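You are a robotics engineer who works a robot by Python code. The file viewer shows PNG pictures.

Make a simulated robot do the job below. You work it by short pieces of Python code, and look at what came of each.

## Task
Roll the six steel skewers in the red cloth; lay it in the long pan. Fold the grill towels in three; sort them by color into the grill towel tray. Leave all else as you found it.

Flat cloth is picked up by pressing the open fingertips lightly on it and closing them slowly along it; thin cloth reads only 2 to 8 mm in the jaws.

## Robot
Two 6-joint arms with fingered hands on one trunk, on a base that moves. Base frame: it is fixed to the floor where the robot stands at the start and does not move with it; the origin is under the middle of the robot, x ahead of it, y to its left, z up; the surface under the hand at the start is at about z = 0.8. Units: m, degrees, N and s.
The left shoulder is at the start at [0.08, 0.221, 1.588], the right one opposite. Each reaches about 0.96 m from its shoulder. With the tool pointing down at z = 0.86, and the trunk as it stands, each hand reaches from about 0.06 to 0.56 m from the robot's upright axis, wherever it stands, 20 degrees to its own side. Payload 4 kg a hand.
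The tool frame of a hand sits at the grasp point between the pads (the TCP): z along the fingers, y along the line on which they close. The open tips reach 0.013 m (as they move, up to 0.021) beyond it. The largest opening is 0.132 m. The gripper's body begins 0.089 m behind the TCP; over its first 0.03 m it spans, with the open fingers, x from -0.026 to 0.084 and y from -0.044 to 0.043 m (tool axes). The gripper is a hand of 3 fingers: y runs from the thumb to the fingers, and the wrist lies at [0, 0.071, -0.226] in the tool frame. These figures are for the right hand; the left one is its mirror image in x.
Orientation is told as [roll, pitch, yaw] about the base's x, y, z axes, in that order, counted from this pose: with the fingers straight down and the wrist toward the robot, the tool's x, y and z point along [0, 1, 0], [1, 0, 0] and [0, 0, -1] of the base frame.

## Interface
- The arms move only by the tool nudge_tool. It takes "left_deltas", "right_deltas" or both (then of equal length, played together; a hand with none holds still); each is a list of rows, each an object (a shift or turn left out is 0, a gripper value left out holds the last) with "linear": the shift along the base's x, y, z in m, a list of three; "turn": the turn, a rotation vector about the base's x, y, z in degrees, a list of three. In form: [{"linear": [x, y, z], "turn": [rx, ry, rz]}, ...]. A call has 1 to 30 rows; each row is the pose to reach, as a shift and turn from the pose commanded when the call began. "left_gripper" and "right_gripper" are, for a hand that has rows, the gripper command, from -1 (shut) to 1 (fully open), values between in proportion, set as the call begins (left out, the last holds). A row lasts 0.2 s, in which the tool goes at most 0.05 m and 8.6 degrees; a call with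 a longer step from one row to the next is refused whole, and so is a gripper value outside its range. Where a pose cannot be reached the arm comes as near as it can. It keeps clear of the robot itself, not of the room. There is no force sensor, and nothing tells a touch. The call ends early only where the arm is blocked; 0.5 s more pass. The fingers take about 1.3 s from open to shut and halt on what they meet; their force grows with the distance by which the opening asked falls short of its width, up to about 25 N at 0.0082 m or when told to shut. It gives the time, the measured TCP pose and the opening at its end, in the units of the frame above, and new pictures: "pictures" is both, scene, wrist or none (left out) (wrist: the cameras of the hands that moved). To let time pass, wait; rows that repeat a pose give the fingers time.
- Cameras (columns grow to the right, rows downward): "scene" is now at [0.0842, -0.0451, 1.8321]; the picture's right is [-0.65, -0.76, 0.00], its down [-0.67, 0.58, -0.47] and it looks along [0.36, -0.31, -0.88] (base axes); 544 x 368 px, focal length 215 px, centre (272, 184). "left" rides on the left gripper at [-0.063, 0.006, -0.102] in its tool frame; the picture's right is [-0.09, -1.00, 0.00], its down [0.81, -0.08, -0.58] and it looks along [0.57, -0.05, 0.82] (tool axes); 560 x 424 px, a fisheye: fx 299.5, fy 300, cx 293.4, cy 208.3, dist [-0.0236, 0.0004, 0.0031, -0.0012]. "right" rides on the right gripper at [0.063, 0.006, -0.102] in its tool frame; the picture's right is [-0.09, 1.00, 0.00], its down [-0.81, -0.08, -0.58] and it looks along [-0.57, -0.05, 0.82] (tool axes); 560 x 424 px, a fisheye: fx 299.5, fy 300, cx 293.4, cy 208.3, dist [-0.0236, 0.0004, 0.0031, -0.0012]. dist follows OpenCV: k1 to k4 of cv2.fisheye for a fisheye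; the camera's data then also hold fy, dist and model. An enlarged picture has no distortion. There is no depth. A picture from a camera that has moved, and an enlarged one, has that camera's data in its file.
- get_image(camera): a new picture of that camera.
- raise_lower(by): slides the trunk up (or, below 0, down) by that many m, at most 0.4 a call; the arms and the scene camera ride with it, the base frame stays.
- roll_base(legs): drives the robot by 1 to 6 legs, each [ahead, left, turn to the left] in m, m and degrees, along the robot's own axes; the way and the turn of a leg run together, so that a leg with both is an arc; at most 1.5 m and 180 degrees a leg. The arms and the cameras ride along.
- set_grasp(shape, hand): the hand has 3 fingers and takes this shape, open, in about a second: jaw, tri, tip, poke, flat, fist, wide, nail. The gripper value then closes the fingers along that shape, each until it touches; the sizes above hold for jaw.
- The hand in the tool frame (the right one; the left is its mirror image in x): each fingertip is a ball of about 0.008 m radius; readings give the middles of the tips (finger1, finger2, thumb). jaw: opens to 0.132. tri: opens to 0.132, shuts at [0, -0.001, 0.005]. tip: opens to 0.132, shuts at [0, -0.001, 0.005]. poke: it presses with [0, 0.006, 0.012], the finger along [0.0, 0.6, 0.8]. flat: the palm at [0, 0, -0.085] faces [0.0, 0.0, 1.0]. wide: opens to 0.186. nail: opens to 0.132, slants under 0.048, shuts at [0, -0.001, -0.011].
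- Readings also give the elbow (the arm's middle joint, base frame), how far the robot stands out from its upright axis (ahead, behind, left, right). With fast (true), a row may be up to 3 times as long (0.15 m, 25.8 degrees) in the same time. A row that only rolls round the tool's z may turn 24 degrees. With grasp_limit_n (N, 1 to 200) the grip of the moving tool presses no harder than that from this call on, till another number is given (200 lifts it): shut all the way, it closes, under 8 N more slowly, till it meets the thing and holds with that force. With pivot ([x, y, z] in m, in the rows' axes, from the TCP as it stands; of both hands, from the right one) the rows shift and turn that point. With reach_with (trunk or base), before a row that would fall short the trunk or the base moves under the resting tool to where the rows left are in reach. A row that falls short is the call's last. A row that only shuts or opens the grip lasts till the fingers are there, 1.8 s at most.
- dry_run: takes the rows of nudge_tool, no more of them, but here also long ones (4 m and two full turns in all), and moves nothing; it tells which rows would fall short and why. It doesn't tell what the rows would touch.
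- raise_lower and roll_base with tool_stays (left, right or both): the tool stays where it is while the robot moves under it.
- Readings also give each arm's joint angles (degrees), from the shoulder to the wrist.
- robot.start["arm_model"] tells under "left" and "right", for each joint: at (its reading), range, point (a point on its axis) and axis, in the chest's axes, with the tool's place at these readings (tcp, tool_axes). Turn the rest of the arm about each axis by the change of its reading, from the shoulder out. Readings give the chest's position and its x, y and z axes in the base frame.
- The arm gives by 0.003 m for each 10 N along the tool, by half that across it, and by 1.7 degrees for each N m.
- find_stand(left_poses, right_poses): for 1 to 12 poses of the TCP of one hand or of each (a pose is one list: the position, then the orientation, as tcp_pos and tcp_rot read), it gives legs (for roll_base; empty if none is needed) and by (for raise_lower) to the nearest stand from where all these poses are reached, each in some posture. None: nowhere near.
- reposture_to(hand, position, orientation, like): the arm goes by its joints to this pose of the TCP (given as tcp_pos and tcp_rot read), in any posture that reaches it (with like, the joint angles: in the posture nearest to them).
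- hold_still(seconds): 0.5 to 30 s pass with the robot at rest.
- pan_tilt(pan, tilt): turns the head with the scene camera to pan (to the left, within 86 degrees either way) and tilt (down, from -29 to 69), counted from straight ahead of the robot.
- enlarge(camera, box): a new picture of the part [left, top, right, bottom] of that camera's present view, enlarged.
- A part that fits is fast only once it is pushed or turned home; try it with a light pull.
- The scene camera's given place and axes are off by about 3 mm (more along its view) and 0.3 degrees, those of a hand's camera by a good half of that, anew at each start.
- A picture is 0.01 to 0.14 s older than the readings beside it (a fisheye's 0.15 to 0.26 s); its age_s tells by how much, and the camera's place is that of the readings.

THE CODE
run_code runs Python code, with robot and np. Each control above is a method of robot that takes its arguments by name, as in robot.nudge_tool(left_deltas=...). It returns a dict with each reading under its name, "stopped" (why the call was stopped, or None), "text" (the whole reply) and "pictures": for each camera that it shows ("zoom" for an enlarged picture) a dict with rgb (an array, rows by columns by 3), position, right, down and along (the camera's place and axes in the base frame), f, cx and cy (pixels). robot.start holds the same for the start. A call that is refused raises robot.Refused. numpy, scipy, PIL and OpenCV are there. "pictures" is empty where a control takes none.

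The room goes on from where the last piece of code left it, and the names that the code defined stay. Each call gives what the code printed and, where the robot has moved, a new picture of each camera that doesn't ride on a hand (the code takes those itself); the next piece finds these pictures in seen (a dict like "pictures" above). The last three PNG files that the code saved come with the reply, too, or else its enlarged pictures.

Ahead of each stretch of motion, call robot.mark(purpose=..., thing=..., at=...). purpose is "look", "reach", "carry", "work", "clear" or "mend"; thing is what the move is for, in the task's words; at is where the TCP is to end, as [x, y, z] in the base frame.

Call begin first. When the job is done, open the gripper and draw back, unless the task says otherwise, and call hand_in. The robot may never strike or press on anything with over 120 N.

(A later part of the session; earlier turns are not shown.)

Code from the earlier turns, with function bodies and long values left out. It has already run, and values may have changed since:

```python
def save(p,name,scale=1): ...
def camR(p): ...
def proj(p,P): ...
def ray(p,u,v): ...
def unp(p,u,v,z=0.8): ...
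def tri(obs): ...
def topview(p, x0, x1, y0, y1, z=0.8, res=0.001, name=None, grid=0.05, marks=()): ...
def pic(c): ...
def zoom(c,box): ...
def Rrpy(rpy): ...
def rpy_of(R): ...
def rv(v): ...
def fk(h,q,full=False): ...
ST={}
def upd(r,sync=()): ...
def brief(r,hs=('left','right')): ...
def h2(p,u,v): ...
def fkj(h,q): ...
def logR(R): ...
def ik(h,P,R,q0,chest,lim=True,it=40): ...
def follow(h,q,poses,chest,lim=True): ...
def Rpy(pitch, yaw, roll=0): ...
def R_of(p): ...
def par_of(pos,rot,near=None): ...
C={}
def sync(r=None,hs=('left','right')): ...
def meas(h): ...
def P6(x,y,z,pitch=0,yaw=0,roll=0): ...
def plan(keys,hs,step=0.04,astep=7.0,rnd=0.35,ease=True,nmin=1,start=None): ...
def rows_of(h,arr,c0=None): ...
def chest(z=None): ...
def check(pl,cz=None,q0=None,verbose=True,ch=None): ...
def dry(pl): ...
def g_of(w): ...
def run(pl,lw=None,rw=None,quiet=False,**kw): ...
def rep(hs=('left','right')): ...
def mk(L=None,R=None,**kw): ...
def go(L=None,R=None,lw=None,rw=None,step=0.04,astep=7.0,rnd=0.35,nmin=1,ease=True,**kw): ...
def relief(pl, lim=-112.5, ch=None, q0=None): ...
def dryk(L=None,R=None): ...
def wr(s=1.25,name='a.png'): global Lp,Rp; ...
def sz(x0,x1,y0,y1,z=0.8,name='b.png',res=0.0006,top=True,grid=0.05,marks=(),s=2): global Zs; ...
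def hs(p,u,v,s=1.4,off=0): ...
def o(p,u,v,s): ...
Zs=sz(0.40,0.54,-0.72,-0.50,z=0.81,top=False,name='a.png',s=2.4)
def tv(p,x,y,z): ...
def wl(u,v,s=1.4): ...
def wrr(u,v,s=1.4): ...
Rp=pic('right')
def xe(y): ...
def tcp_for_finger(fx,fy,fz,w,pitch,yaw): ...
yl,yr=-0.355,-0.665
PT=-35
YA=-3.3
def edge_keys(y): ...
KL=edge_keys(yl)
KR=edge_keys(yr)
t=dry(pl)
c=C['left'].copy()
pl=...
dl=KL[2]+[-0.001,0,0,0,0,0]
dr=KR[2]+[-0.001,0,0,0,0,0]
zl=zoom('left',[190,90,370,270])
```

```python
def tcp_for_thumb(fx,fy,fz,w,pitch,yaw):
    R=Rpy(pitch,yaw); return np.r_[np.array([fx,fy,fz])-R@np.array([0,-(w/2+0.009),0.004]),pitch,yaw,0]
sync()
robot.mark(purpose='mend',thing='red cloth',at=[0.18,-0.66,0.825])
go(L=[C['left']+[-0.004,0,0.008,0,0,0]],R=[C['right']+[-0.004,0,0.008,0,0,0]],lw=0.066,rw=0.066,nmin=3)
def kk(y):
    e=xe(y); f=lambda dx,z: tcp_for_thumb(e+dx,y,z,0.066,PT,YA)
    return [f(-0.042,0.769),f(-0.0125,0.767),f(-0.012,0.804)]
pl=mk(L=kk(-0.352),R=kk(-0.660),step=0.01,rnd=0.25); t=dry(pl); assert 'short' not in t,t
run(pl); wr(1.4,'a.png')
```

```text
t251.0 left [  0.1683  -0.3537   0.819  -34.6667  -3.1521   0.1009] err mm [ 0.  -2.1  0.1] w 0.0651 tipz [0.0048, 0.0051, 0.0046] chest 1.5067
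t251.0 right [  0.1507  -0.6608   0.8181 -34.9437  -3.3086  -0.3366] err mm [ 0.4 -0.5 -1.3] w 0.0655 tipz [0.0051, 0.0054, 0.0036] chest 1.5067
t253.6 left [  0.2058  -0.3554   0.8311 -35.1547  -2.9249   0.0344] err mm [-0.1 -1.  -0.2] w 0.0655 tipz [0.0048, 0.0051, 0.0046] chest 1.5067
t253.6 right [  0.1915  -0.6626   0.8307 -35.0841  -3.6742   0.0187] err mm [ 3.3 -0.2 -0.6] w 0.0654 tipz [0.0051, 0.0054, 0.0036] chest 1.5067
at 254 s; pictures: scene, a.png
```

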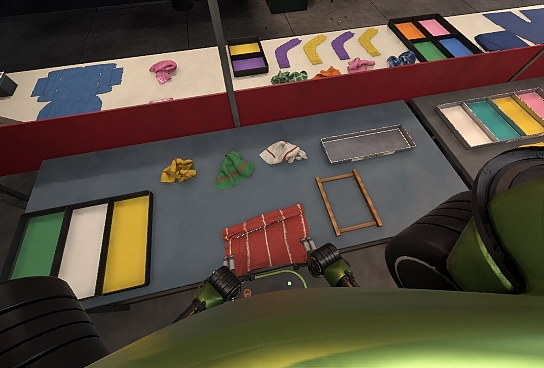

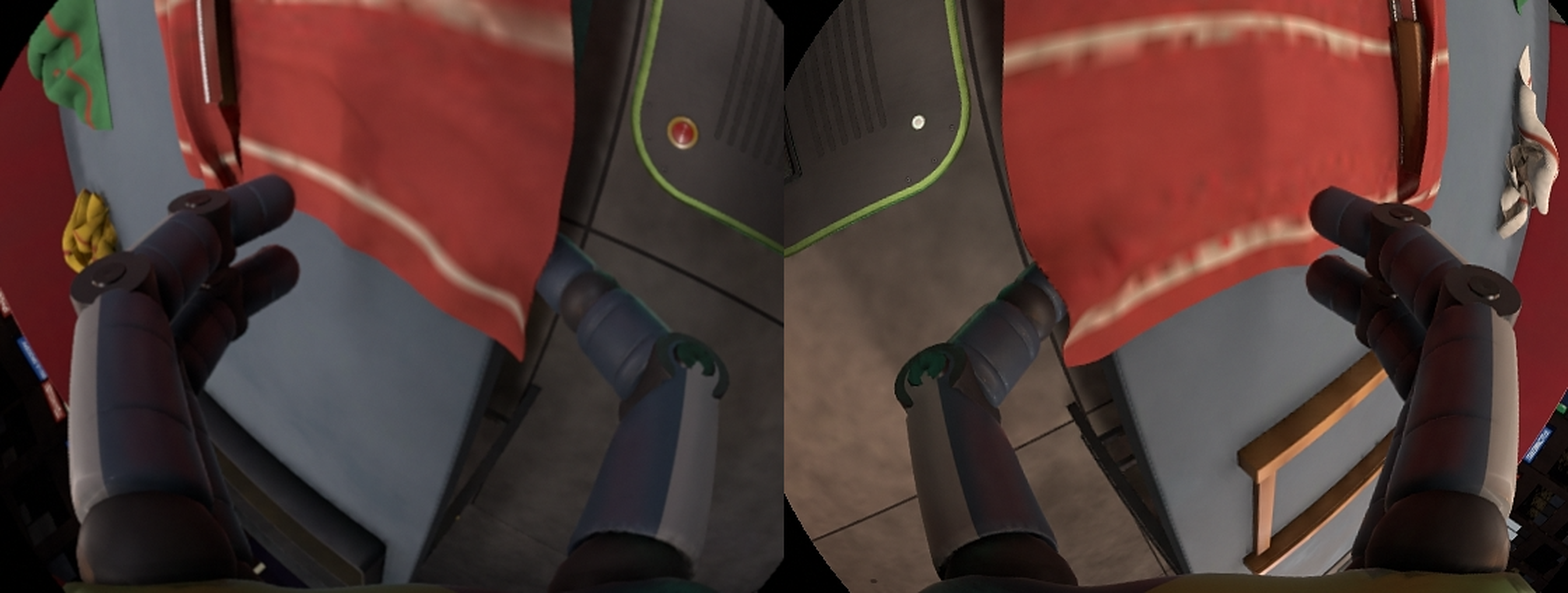

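```python
def close(hs,extra=0.0,maxwait=3.0,thr=0.012):
    kw={('L' if h=='left' else 'R'):[C[h]] for h in hs}; kw.update({('lw' if h=='left' else 'rw'):0 for h in hs})
    go(quiet=True,**kw); t0=ST['t']
    def spread(h): f=ST[h+'_fingertips']; return max(f[0][1],f[1][1])-f[2][1]
    while ST['t']-t0<maxwait and any(spread(h)>0.0205 for h in hs): upd(robot.hold_still(seconds=0.5))
    for h in hs:
        f=np.array(ST[h+'_fingertips']); print(h,'t%.1f'%ST['t'],'w',ST[h+'_gripper_width'],'finger-thumb gaps mm',((f[:2,1]-f[2,1])*1000).round(1),'thumb',f[2])
close(['left','right']); wr(1.4,'a.png')
```

```text
left t258.5 w 0.0 finger-thumb gaps mm [12.3 12.8] thumb [ 0.0001 -0.0101  0.0043]
right t258.5 w 0.0076 finger-thumb gaps mm [11.7 10.8] thumb [ 0.0002 -0.0187  0.002 ]
at 259 s; pictures: scene, a.png
```

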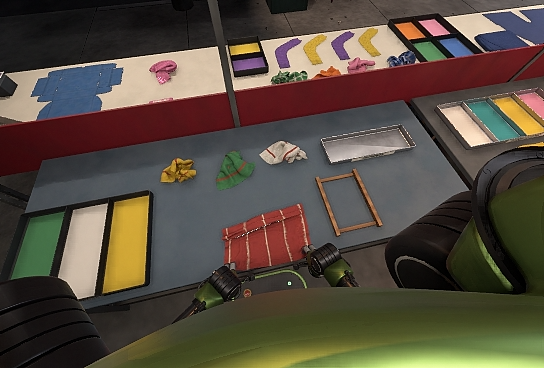

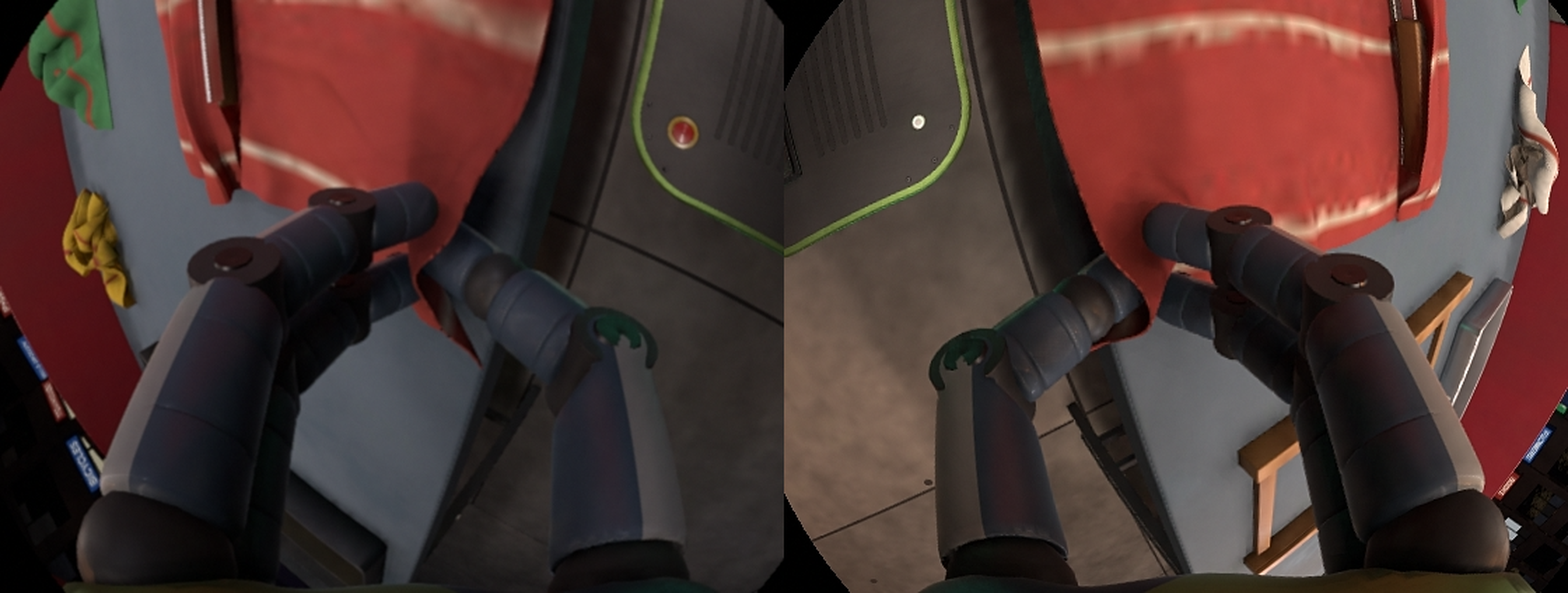

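```python
sz(0.15,0.5,-0.78,-0.28,z=0.81,res=0.0005,name='b.png',grid=0.05)
for nm,a in (('L near handle',wl(237,100)),('R near handle',wrr(1402,165))): print(nm,unp(*a,0.803))
```

```text
L near handle [ 0.3334 -0.3903  0.803 ]
R near handle [ 0.3564 -0.6839  0.803 ]
at 261 s; pictures: b.png
```

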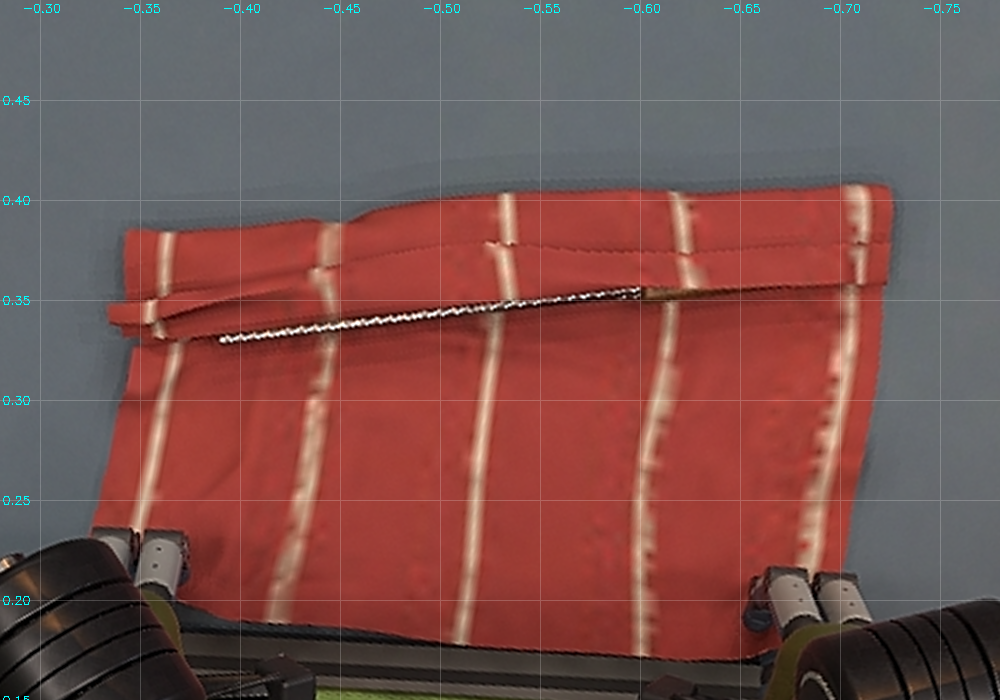

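```python
robot.mark(purpose='work',thing='red cloth',at=[0.50,-0.68,0.83])
pl=mk(L=[P6(0.215,-0.357,0.885,-35,0),P6(0.265,-0.363,0.94,-35,2),P6(0.33,-0.368,0.962,-33,4)],
      R=[P6(0.205,-0.665,0.895,-35,0),P6(0.27,-0.672,0.965,-37,2),P6(0.355,-0.677,0.99,-36,4)],step=0.025)
relief(pl,-113.5); t=dry(pl); assert 'short' not in t,t
run(pl); wr(1.4,'a.png')
sz(0.25,0.5,-0.78,-0.28,z=0.85,top=False,name='b.png',s=2.2)
```

```text
t265.1 left [  0.3307  -0.3692   0.9618 -33.19     4.2753   0.1613] err mm [ 0.7 -1.2 -0.2] w 0.0000 tipz [0.0051, 0.0052, 0.0048] chest 1.5076
t265.1 right [  0.3552  -0.6815   0.9897 -36.2932   3.6524  -0.0983] err mm [ 0.2 -4.5 -0.3] w 0.0071 tipz [0.0023, 0.0009, 0.0007] chest 1.5076
at 266 s; pictures: scene, a.png, b.png
```

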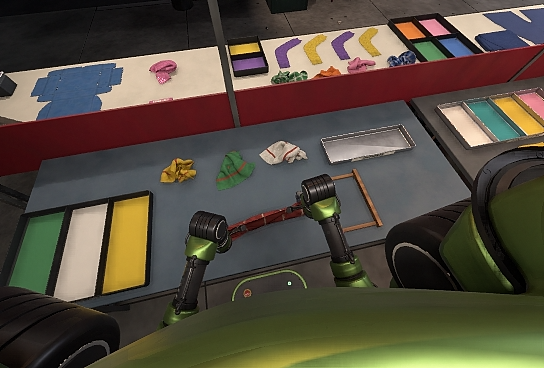

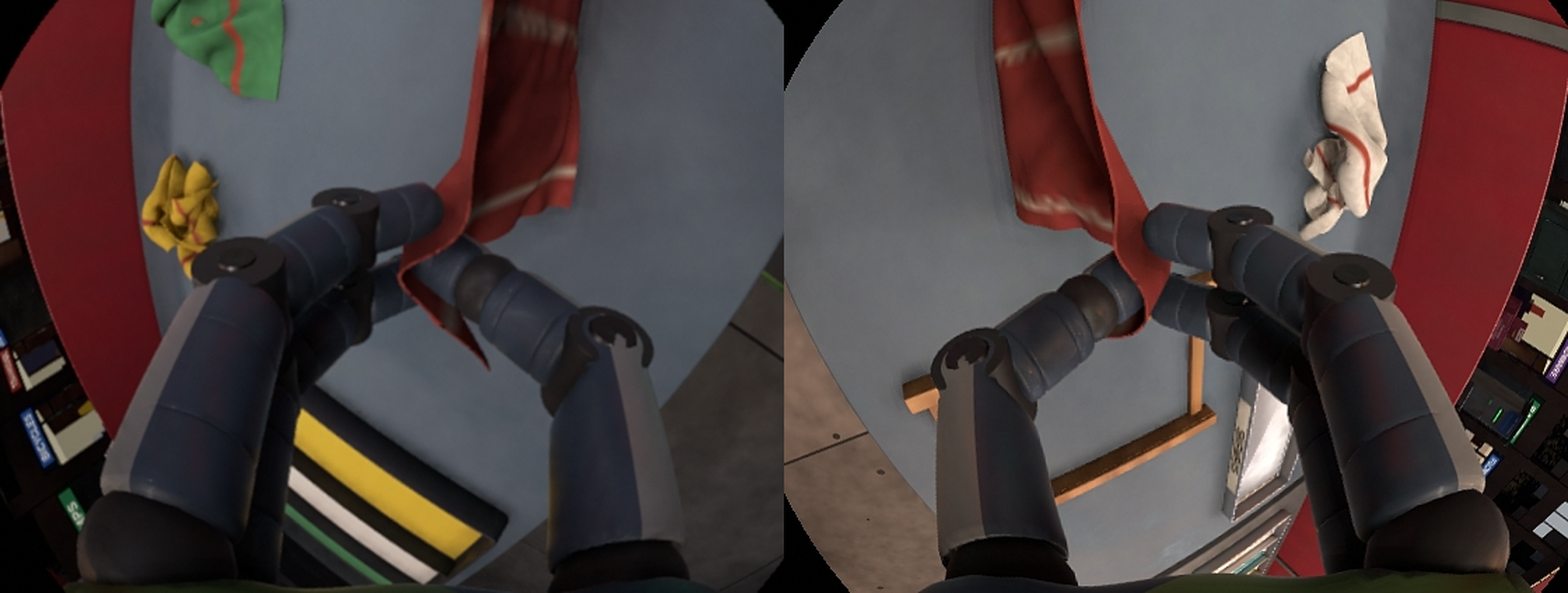

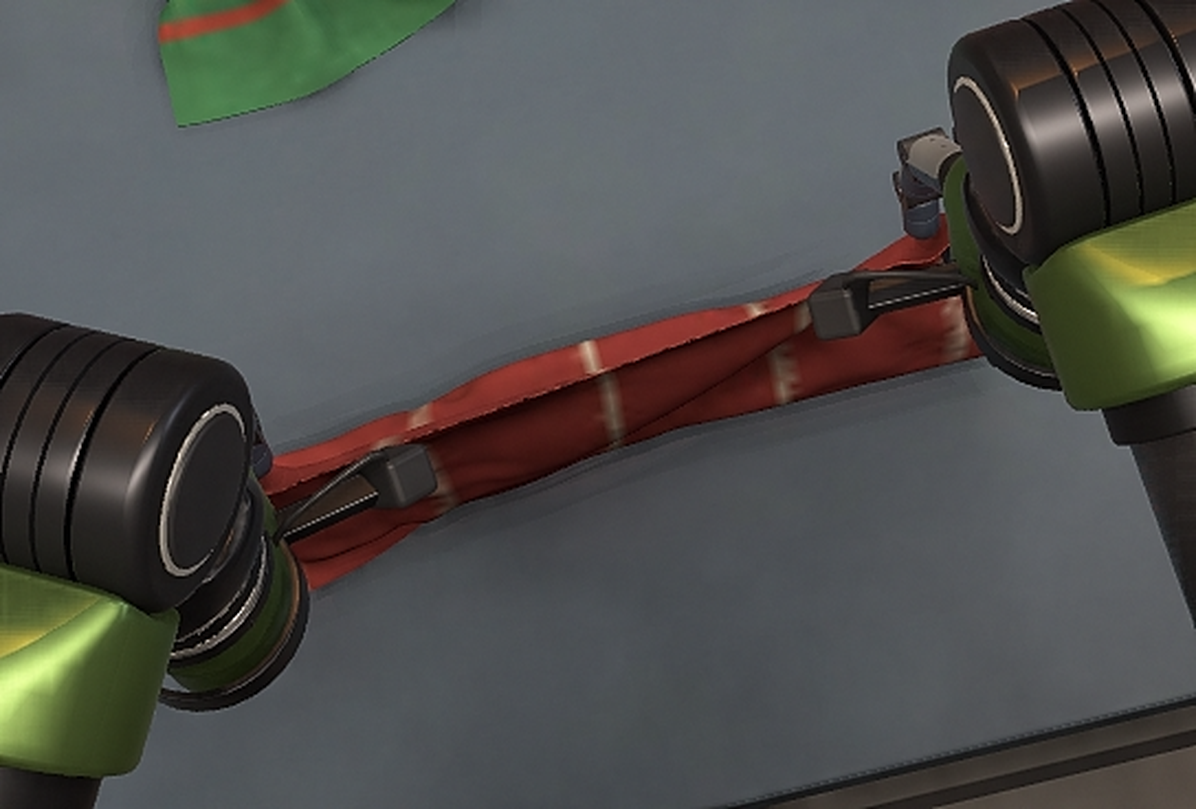

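```python
print([unp(*o(Zs,u,v,2.2),0.806) for u,v in ((320,586),(440,520),(620,446),(790,406),(965,359))])
print([unp(*wl(u,v),0.806) for u,v in ((573,208),(578,170),(578,40))],[unp(*wrr(u,v),0.806) for u,v in ((1018,218),(1012,200),(995,55))])
zl=zoom('left',[280,0,480,200]); save(zl,'a.png',1.5)
zr=zoom('right',[100,0,300,200]); save(zr,'b.png',1.5)
```

```text
[array([ 0.3253, -0.383 ,  0.806 ]), array([ 0.3406, -0.4444,  0.806 ]), array([ 0.3523, -0.5368,  0.806 ]), array([ 0.349 , -0.6227,  0.806 ]), array([ 0.3485, -0.7138,  0.806 ])]
[array([ 0.311 , -0.3544,  0.806 ]), array([ 0.3155, -0.3779,  0.806 ]), array([ 0.3363, -0.453 ,  0.806 ])] [array([ 0.343 , -0.7224,  0.806 ]), array([ 0.3417, -0.7087,  0.806 ]), array([ 0.3465, -0.6124,  0.806 ])]
at 269 s; pictures: a.png, b.png
```

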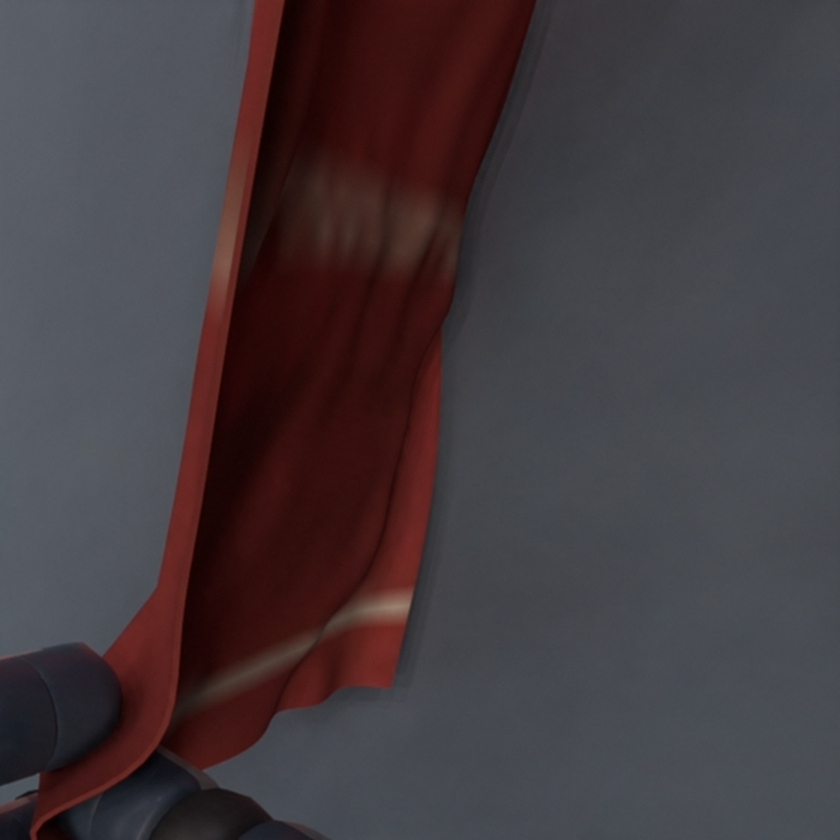

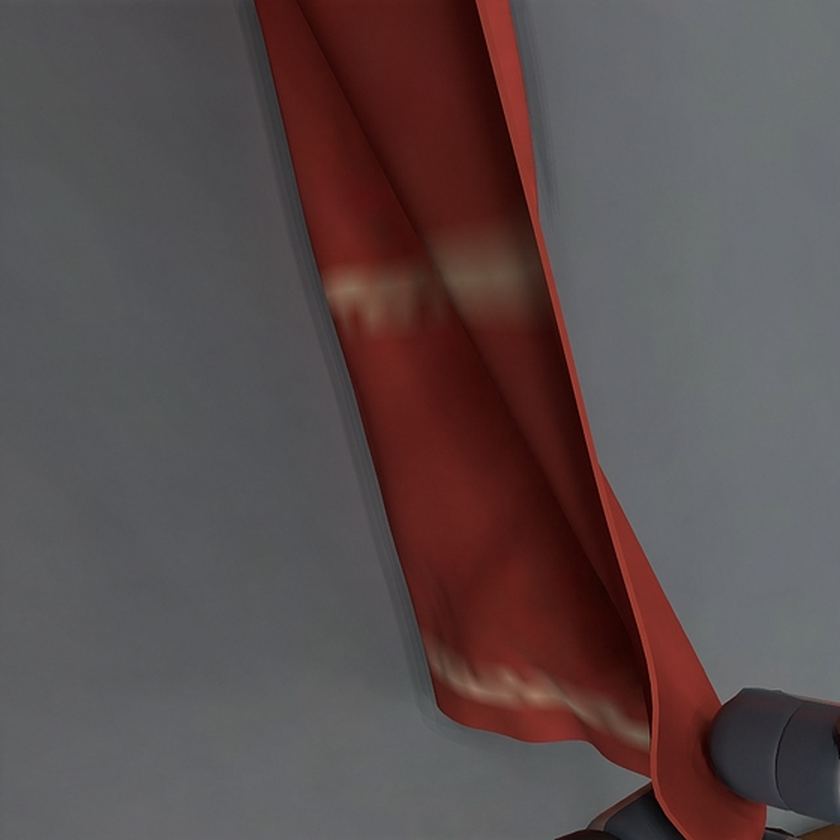

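```python
def arc(px,py0,py1,r,angs,pits,yaw=4):
    return [P6(px+r*np.cos(np.radians(a)),py0+(py1-py0)*i/(len(angs)-1),0.826+r*np.sin(np.radians(a)),p,yaw) for i,(a,p) in enumerate(zip(angs,pits))]
angs=[78,55,30,12,2]; pits=[-33,-28,-20,-12,-8]
pl=mk(L=arc(0.33,-0.368,-0.368,0.153,angs,pits),R=arc(0.356,-0.679,-0.679,0.168,angs,pits),step=0.02,rnd=0.5)
relief(pl,-113.5); t=dry(pl); assert 'short' not in t,t
run(pl); wr(1.4,'a.png')
sz(0.25,0.6,-0.78,-0.28,z=0.81,res=0.0005,name='b.png',grid=0.05)
```

```text
t275.0 left [ 0.4828 -0.3689  0.8299 -8.2218  4.056  -0.0144] err mm [-0.1 -0.9 -1.4] w 0.0000 tipz [0.0051, 0.0052, 0.0034] chest 1.5068
t275.0 right [ 0.5251 -0.6826  0.8315 -8.0091  3.6802  0.1165] err mm [ 1.2 -3.6 -0.4] w 0.0070 tipz [0.0023, 0.0009, 0.0007] chest 1.5068
at 276 s; pictures: scene, a.png, b.png
```

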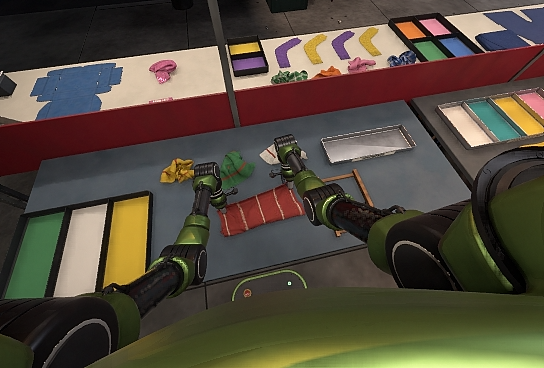

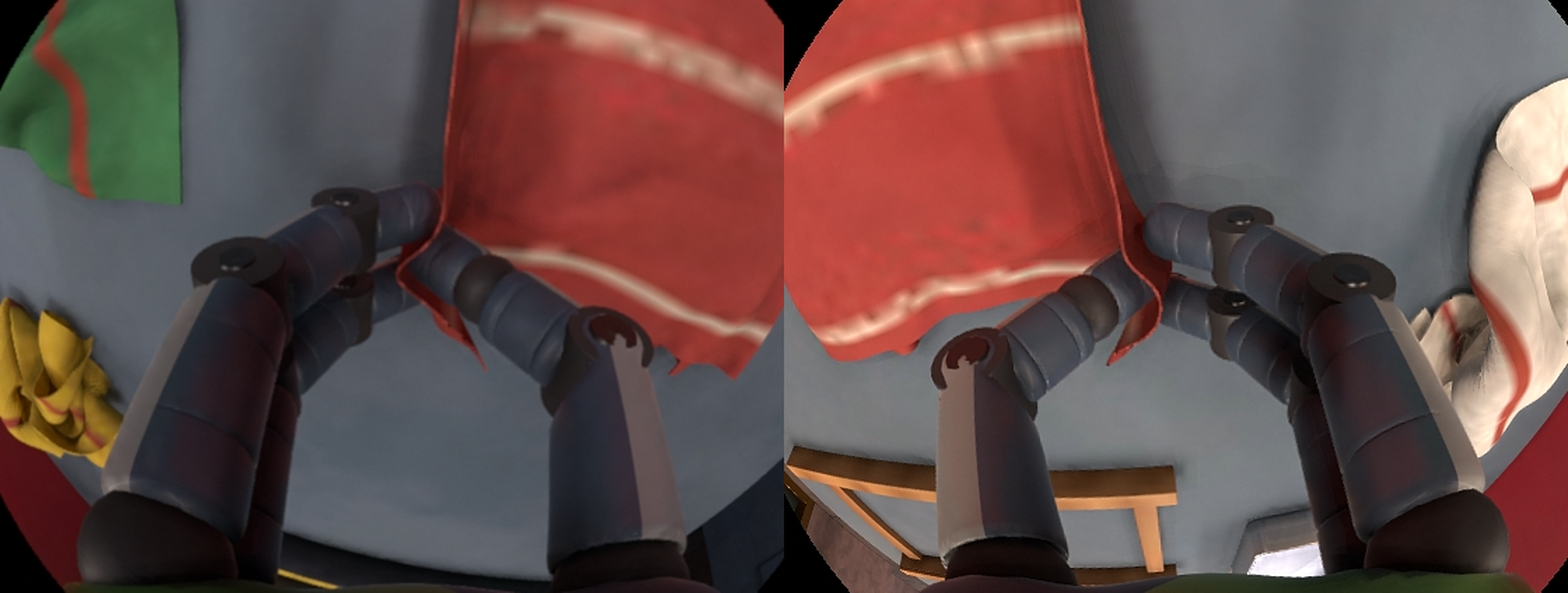

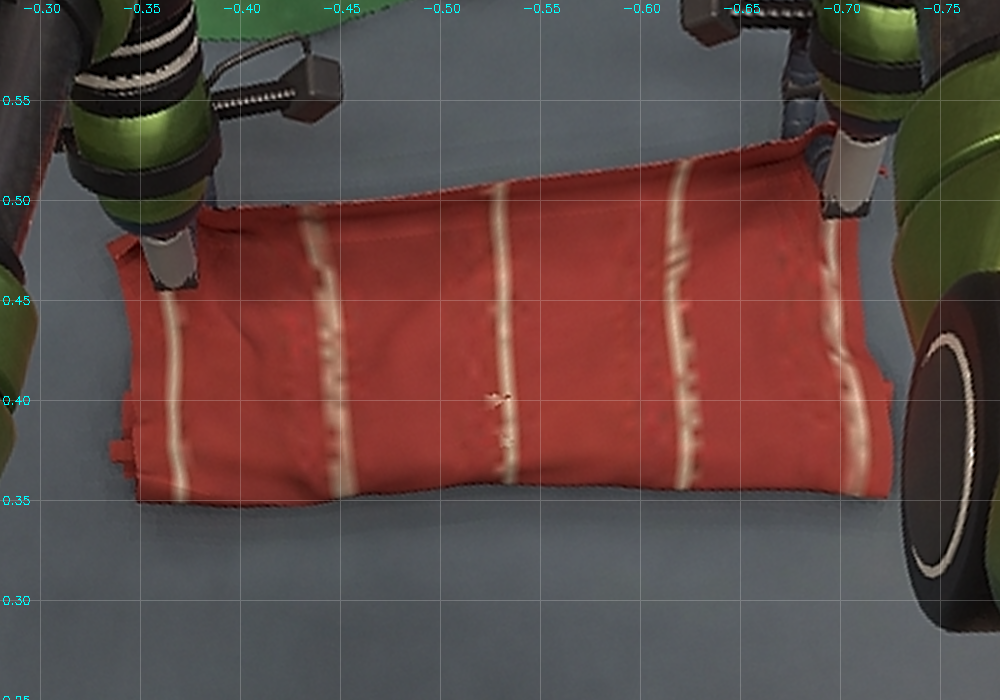

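```python
robot.mark(purpose='clear',thing='red cloth',at=[0.5,-0.68,0.87])
l=C['left'].copy(); r_=C['right'].copy()
go(L=[l+[-0.003,0,-0.006,0,0,0]],R=[r_+[-0.003,0,-0.006,0,0,0]],lw=0.035,rw=0.035,nmin=4)
l=C['left'].copy(); r_=C['right'].copy()
pl=mk(L=[l+[0.036,0,0,-4,0,0],l+[0.036,-0.005,0.035,-6,0,0],P6(0.42,-0.425,0.875,-14,1)],R=[r_+[0.036,0,0,-6,0,0],r_+[0.034,0.003,0.035,-8,0,0],P6(0.43,-0.65,0.875,-14,1)],step=0.018)
relief(pl,-113.5); t=dry(pl); assert 'short' not in t,t
run(pl); wr(1.4,'a.png')
sz(0.25,0.6,-0.78,-0.28,z=0.81,res=0.0005,name='b.png',grid=0.05)
```

```text
t278.0 left [ 0.4805 -0.3698  0.8232 -8.122   4.056  -0.0215] err mm [ 0.6 -1.8 -2.1] w 0.0351 tipz [0.0046, 0.0051, 0.0043] chest 1.5068
t278.0 right [ 0.5222 -0.6813  0.8246 -7.9091  3.7809  0.124 ] err mm [ 1.3 -2.3 -1.3] w 0.0345 tipz [0.005, 0.0049, 0.0038] chest 1.5068
t281.1 left [  0.4217  -0.4256   0.8743 -16.4068   1.208   -0.1385] err mm [ 1.7 -0.6 -0.7] w 0.0351 tipz [0.0046, 0.0051, 0.0043] chest 1.5075
t281.1 right [  0.4313  -0.6528   0.8746 -19.2992   0.9186   0.2092] err mm [ 1.3 -2.8 -0.4] w 0.0345 tipz [0.005, 0.0049, 0.0038] chest 1.5075
at 281 s; pictures: scene, a.png, b.png
```

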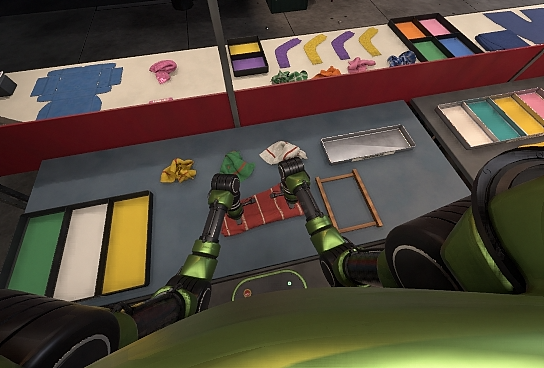

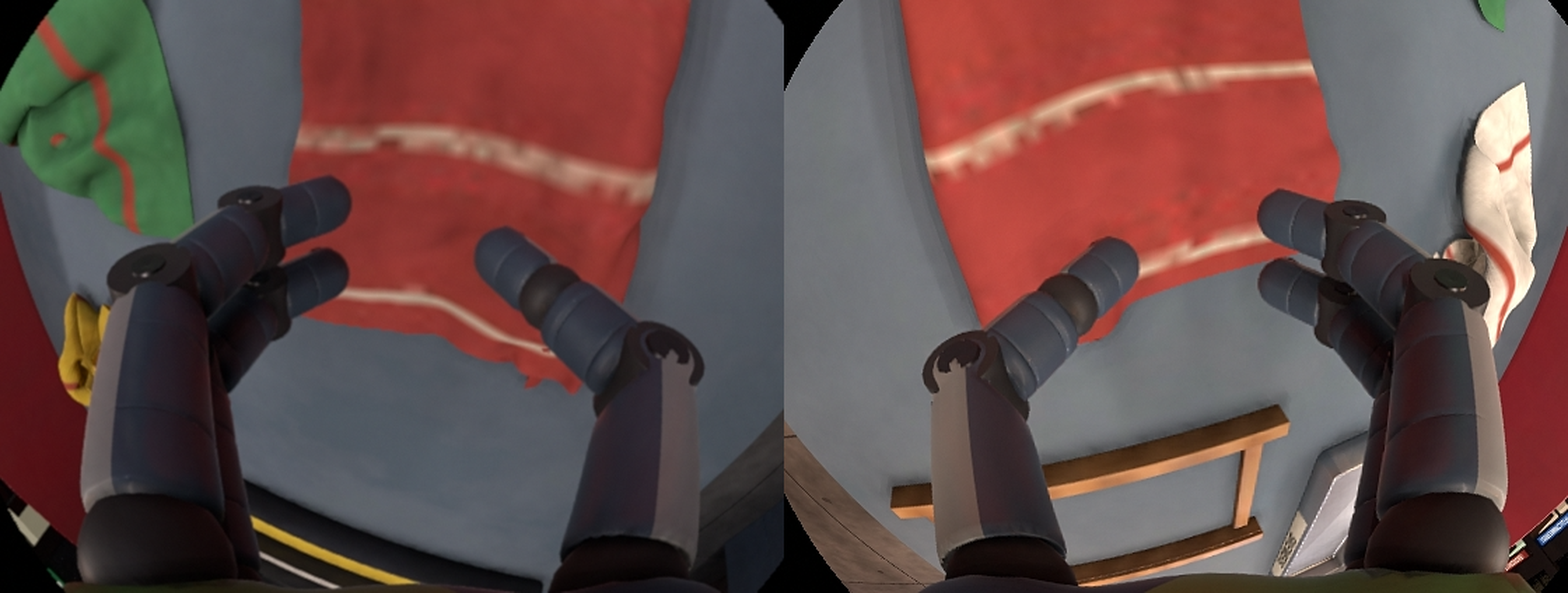

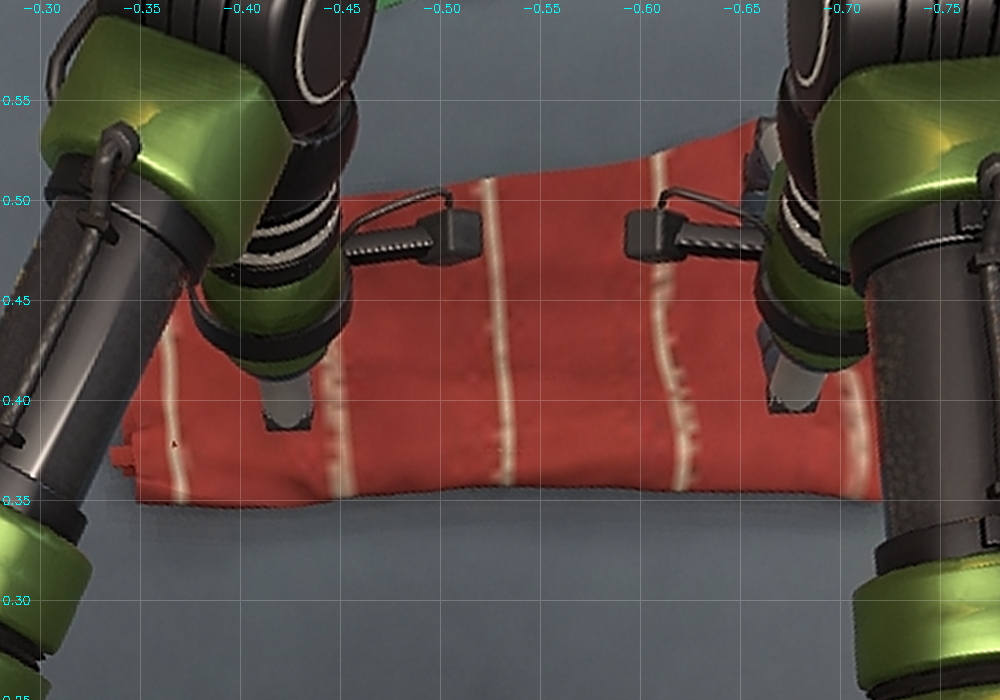

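```python
sync()
robot.mark(purpose='reach',thing='red cloth',at=[0.379,-0.648,0.815])
for cz in (1.5075,1.53,1.55):
    print(cz,[ik(h,[0.378,y,0.815],Rpy(0,2),ST[h+'_joint angles'],chest(cz),lim=False)[0].round() for h,y in (('left',-0.43),('right',-0.648))])
upd(robot.raise_lower(by=0.04)); sync()
pl=mk(L=[P6(0.385,-0.43,0.875,-9,2),P6(0.377,-0.43,0.845,-3,2)],R=[P6(0.388,-0.648,0.875,-9,2),P6(0.381,-0.648,0.845,-3,2)],step=0.025)
relief(pl,-114); t=dry(pl); assert 'short' not in t,t
run(pl,lw=0.072,rw=0.068); wr(1.4,'a.png')
topview(Lp,0.3,0.52,-0.5,-0.3,z=0.815,res=0.0004,name='b.png',grid=0.02)
topview(Rp,0.3,0.52,-0.76,-0.58,z=0.815,res=0.0004,name='c.png',grid=0.02)
```

```text
1.5075 [array([ -21.,    9.,    0.,   70.,   19., -115.,   29.]), array([ -10.,    8.,    0.,   71.,    3., -119.,    4.])]
1.53 [array([ -21.,   10.,    0.,   64.,   18., -110.,   28.]), array([ -10.,    9.,    0.,   66.,    3., -115.,    4.])]
1.55 [array([ -21.,   12.,    0.,   58.,   18., -106.,   26.]), array([ -10.,   11.,    0.,   60.,    3., -111.,    4.])]
t284.7 left [ 0.3776 -0.4289  0.8461 -3.1956  1.7082  0.1951] err mm [0.6 1.1 1.1] w 0.0718 tipz [0.0056, 0.006, 0.0041] chest 1.5476
t284.7 right [ 0.382  -0.6494  0.8464 -4.904   1.9902 -0.0292] err mm [ 1.  -1.4  1.4] w 0.0672 tipz [0.0049, 0.0048, 0.0037] chest 1.5476
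at 285 s; pictures: scene, a.png, b.png, c.png
```

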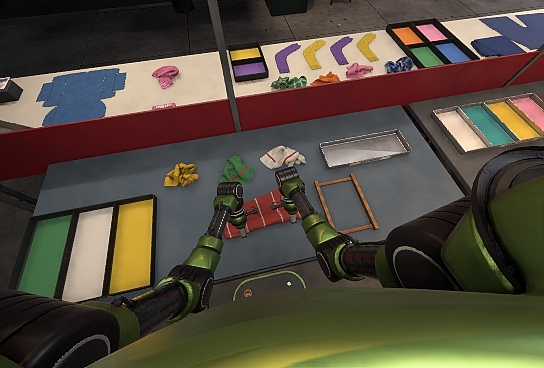

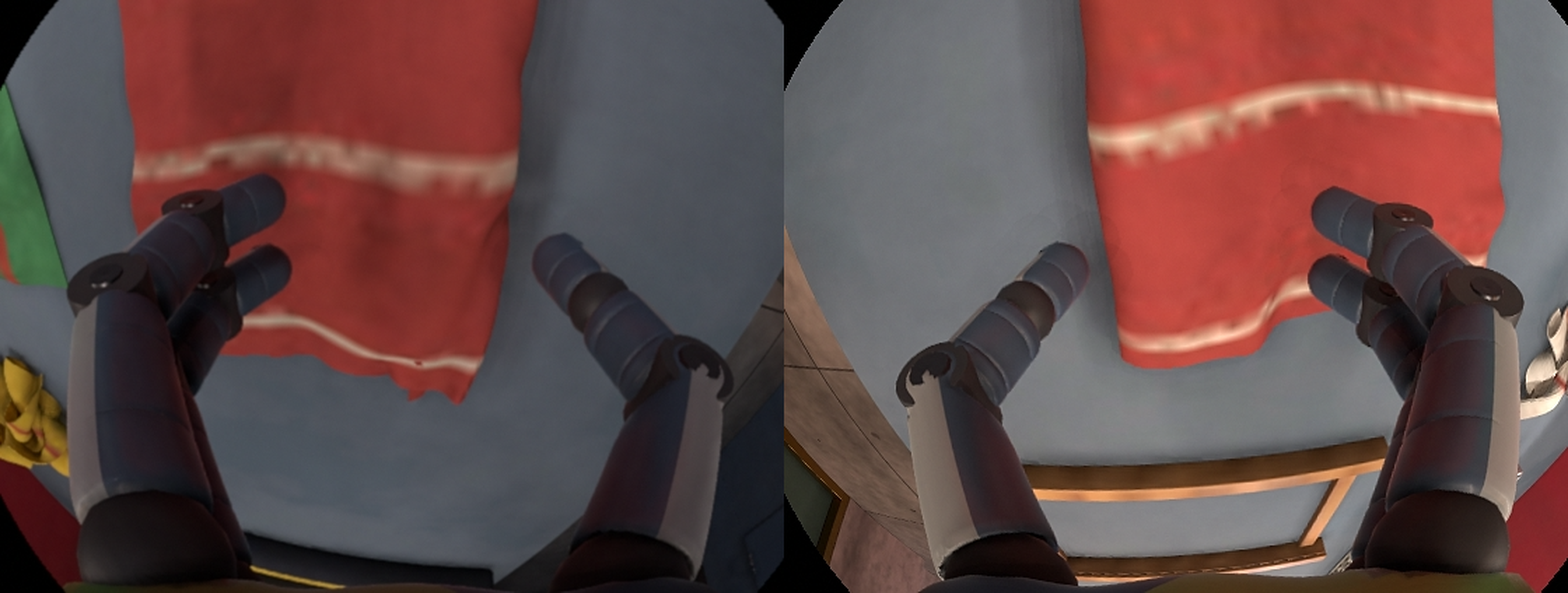

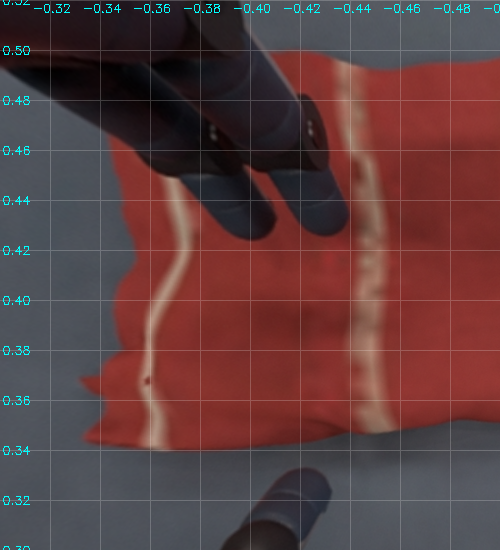

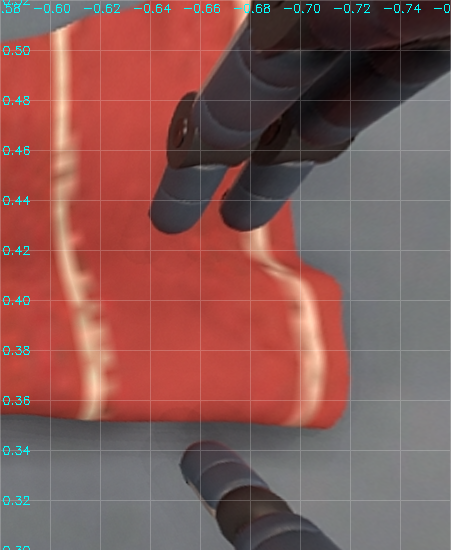

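```python
sync()
pl=mk(L=[P6(0.376,-0.43,0.8155,0,2)],R=[P6(0.381,-0.648,0.8155,0,1)],step=0.008); t=dry(pl); assert 'short' not in t,t
run(pl); wr(1.4,'a.png')
robot.mark(purpose='work',thing='red cloth',at=[0.381,-0.648,0.8155])
go(L=[C['left']],R=[C['right']],lw=0,rw=0,grasp_limit_n=14)
for i in range(3):
    w0=(ST['left_gripper_width'],ST['right_gripper_width']); upd(robot.hold_still(seconds=0.7)); 
    print(ST['left_gripper_width'],ST['right_gripper_width'])
    if abs(w0[0]-ST['left_gripper_width'])<0.001 and abs(w0[1]-ST['right_gripper_width'])<0.001: break
print(ST['left_fingertips'],ST['right_fingertips']); wr(1.4,'b.png')
```

```text
t286.1 left [ 0.3763 -0.4306  0.8168  0.008   2.3     0.1998] err mm [ 0.3 -0.6  1.3] w 0.0718 tipz [0.0056, 0.006, 0.0041] chest 1.547
t286.1 right [ 0.3787 -0.6465  0.8153 -0.0968  0.9003  0.2015] err mm [-2.3  1.5 -0.2] w 0.0673 tipz [0.0049, 0.0048, 0.0037] chest 1.547
t287.7 left [ 0.3762 -0.4305  0.8173  0.004   2.3     0.0999] err mm [ 0.2 -0.5  1.8] w 0.0371 tipz [0.0062, 0.006, 0.005] chest 1.5471
t287.7 right [ 0.3794 -0.6474  0.815  -0.0968  0.9003  0.2015] err mm [-1.6  0.6 -0.5] w 0.0323 tipz [0.0062, 0.0054, 0.0053] chest 1.5471
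0.0403 0.0357
0.0411 0.0358
[[-0.012, 0.0247, 0.0048], [0.0124, 0.0259, 0.005], [0.0005, -0.0319, 0.004]] [[0.0119, 0.0263, 0.0069], [-0.0121, 0.0257, 0.0062], [-0.0005, -0.0281, 0.0045]]
at 290 s; pictures: scene, a.png, b.png
```

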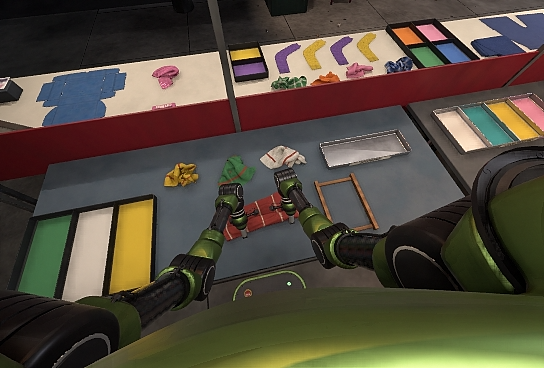

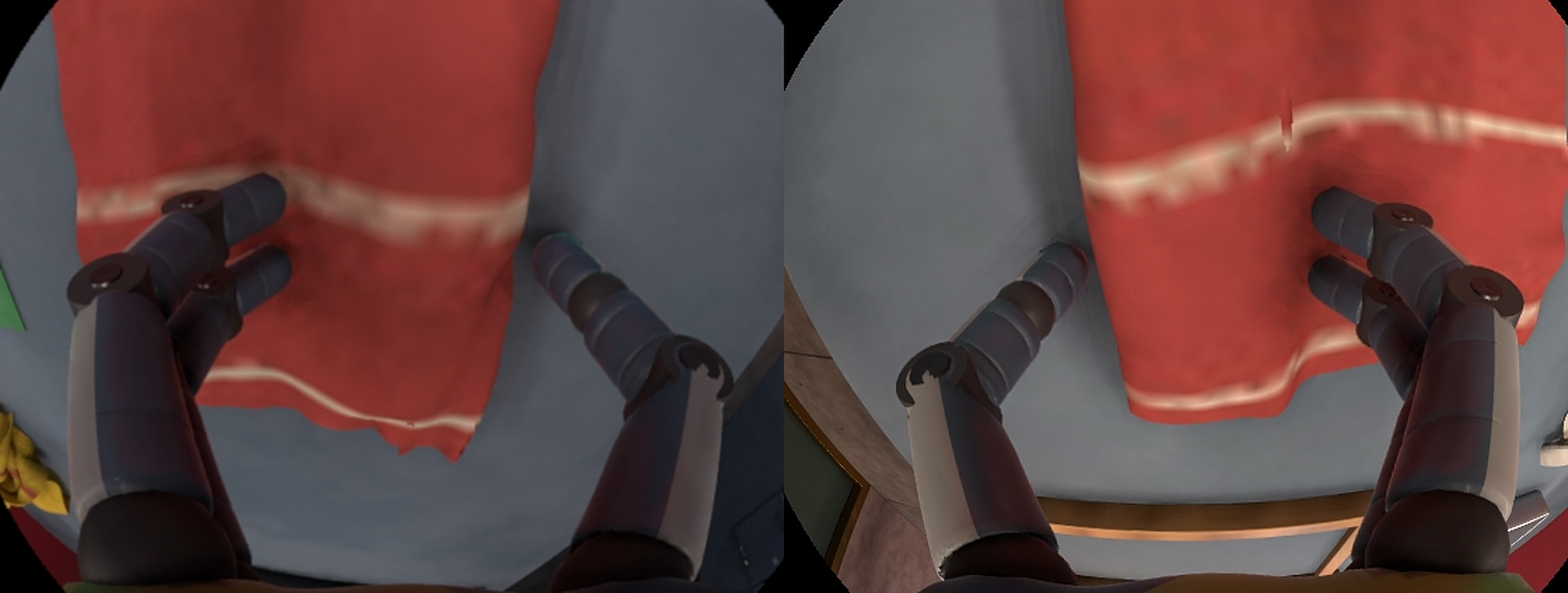

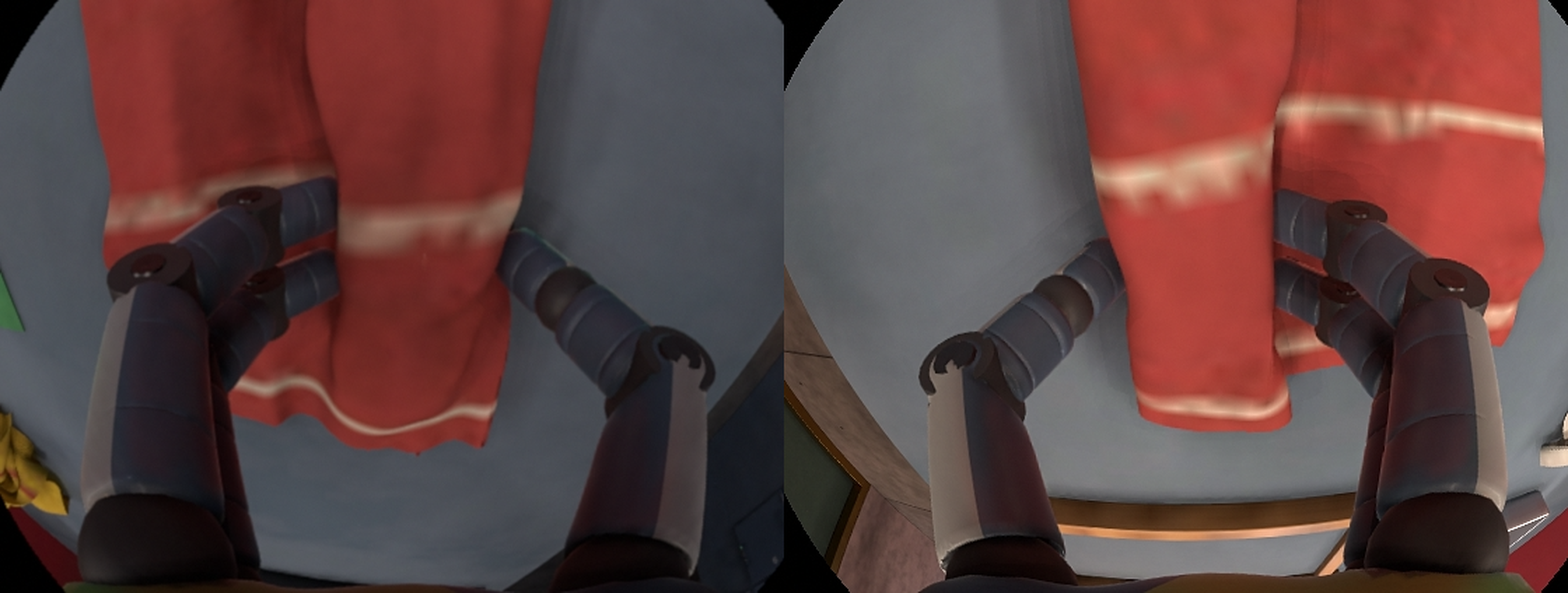

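```python
rep()
print(C)
wr(1.4,'w.png')
sz(0.2,0.65,-0.85,-0.25,z=0.81,name='s.png',top=False)
import inspect
```

```text
t289.3 left [ 0.3754 -0.4304  0.8161  0.2037  2.1997  0.0922] err mm [-0.6 -0.4  0.6] w 0.0411 tipz [0.0048, 0.005, 0.004] chest 1.547
t289.3 right [ 0.3797 -0.6474  0.8146 -0.0984  0.9002  0.1016] err mm [-1.3  0.6 -0.9] w 0.0358 tipz [0.0069, 0.0062, 0.0045] chest 1.547
{'left': array([ 0.376 , -0.43  ,  0.8155,  0.    ,  2.    ,  0.    ]), 'right': array([ 0.381 , -0.648 ,  0.8155,  0.    ,  1.    ,  0.    ])}
at 293 s; pictures: w.png, s.png
```

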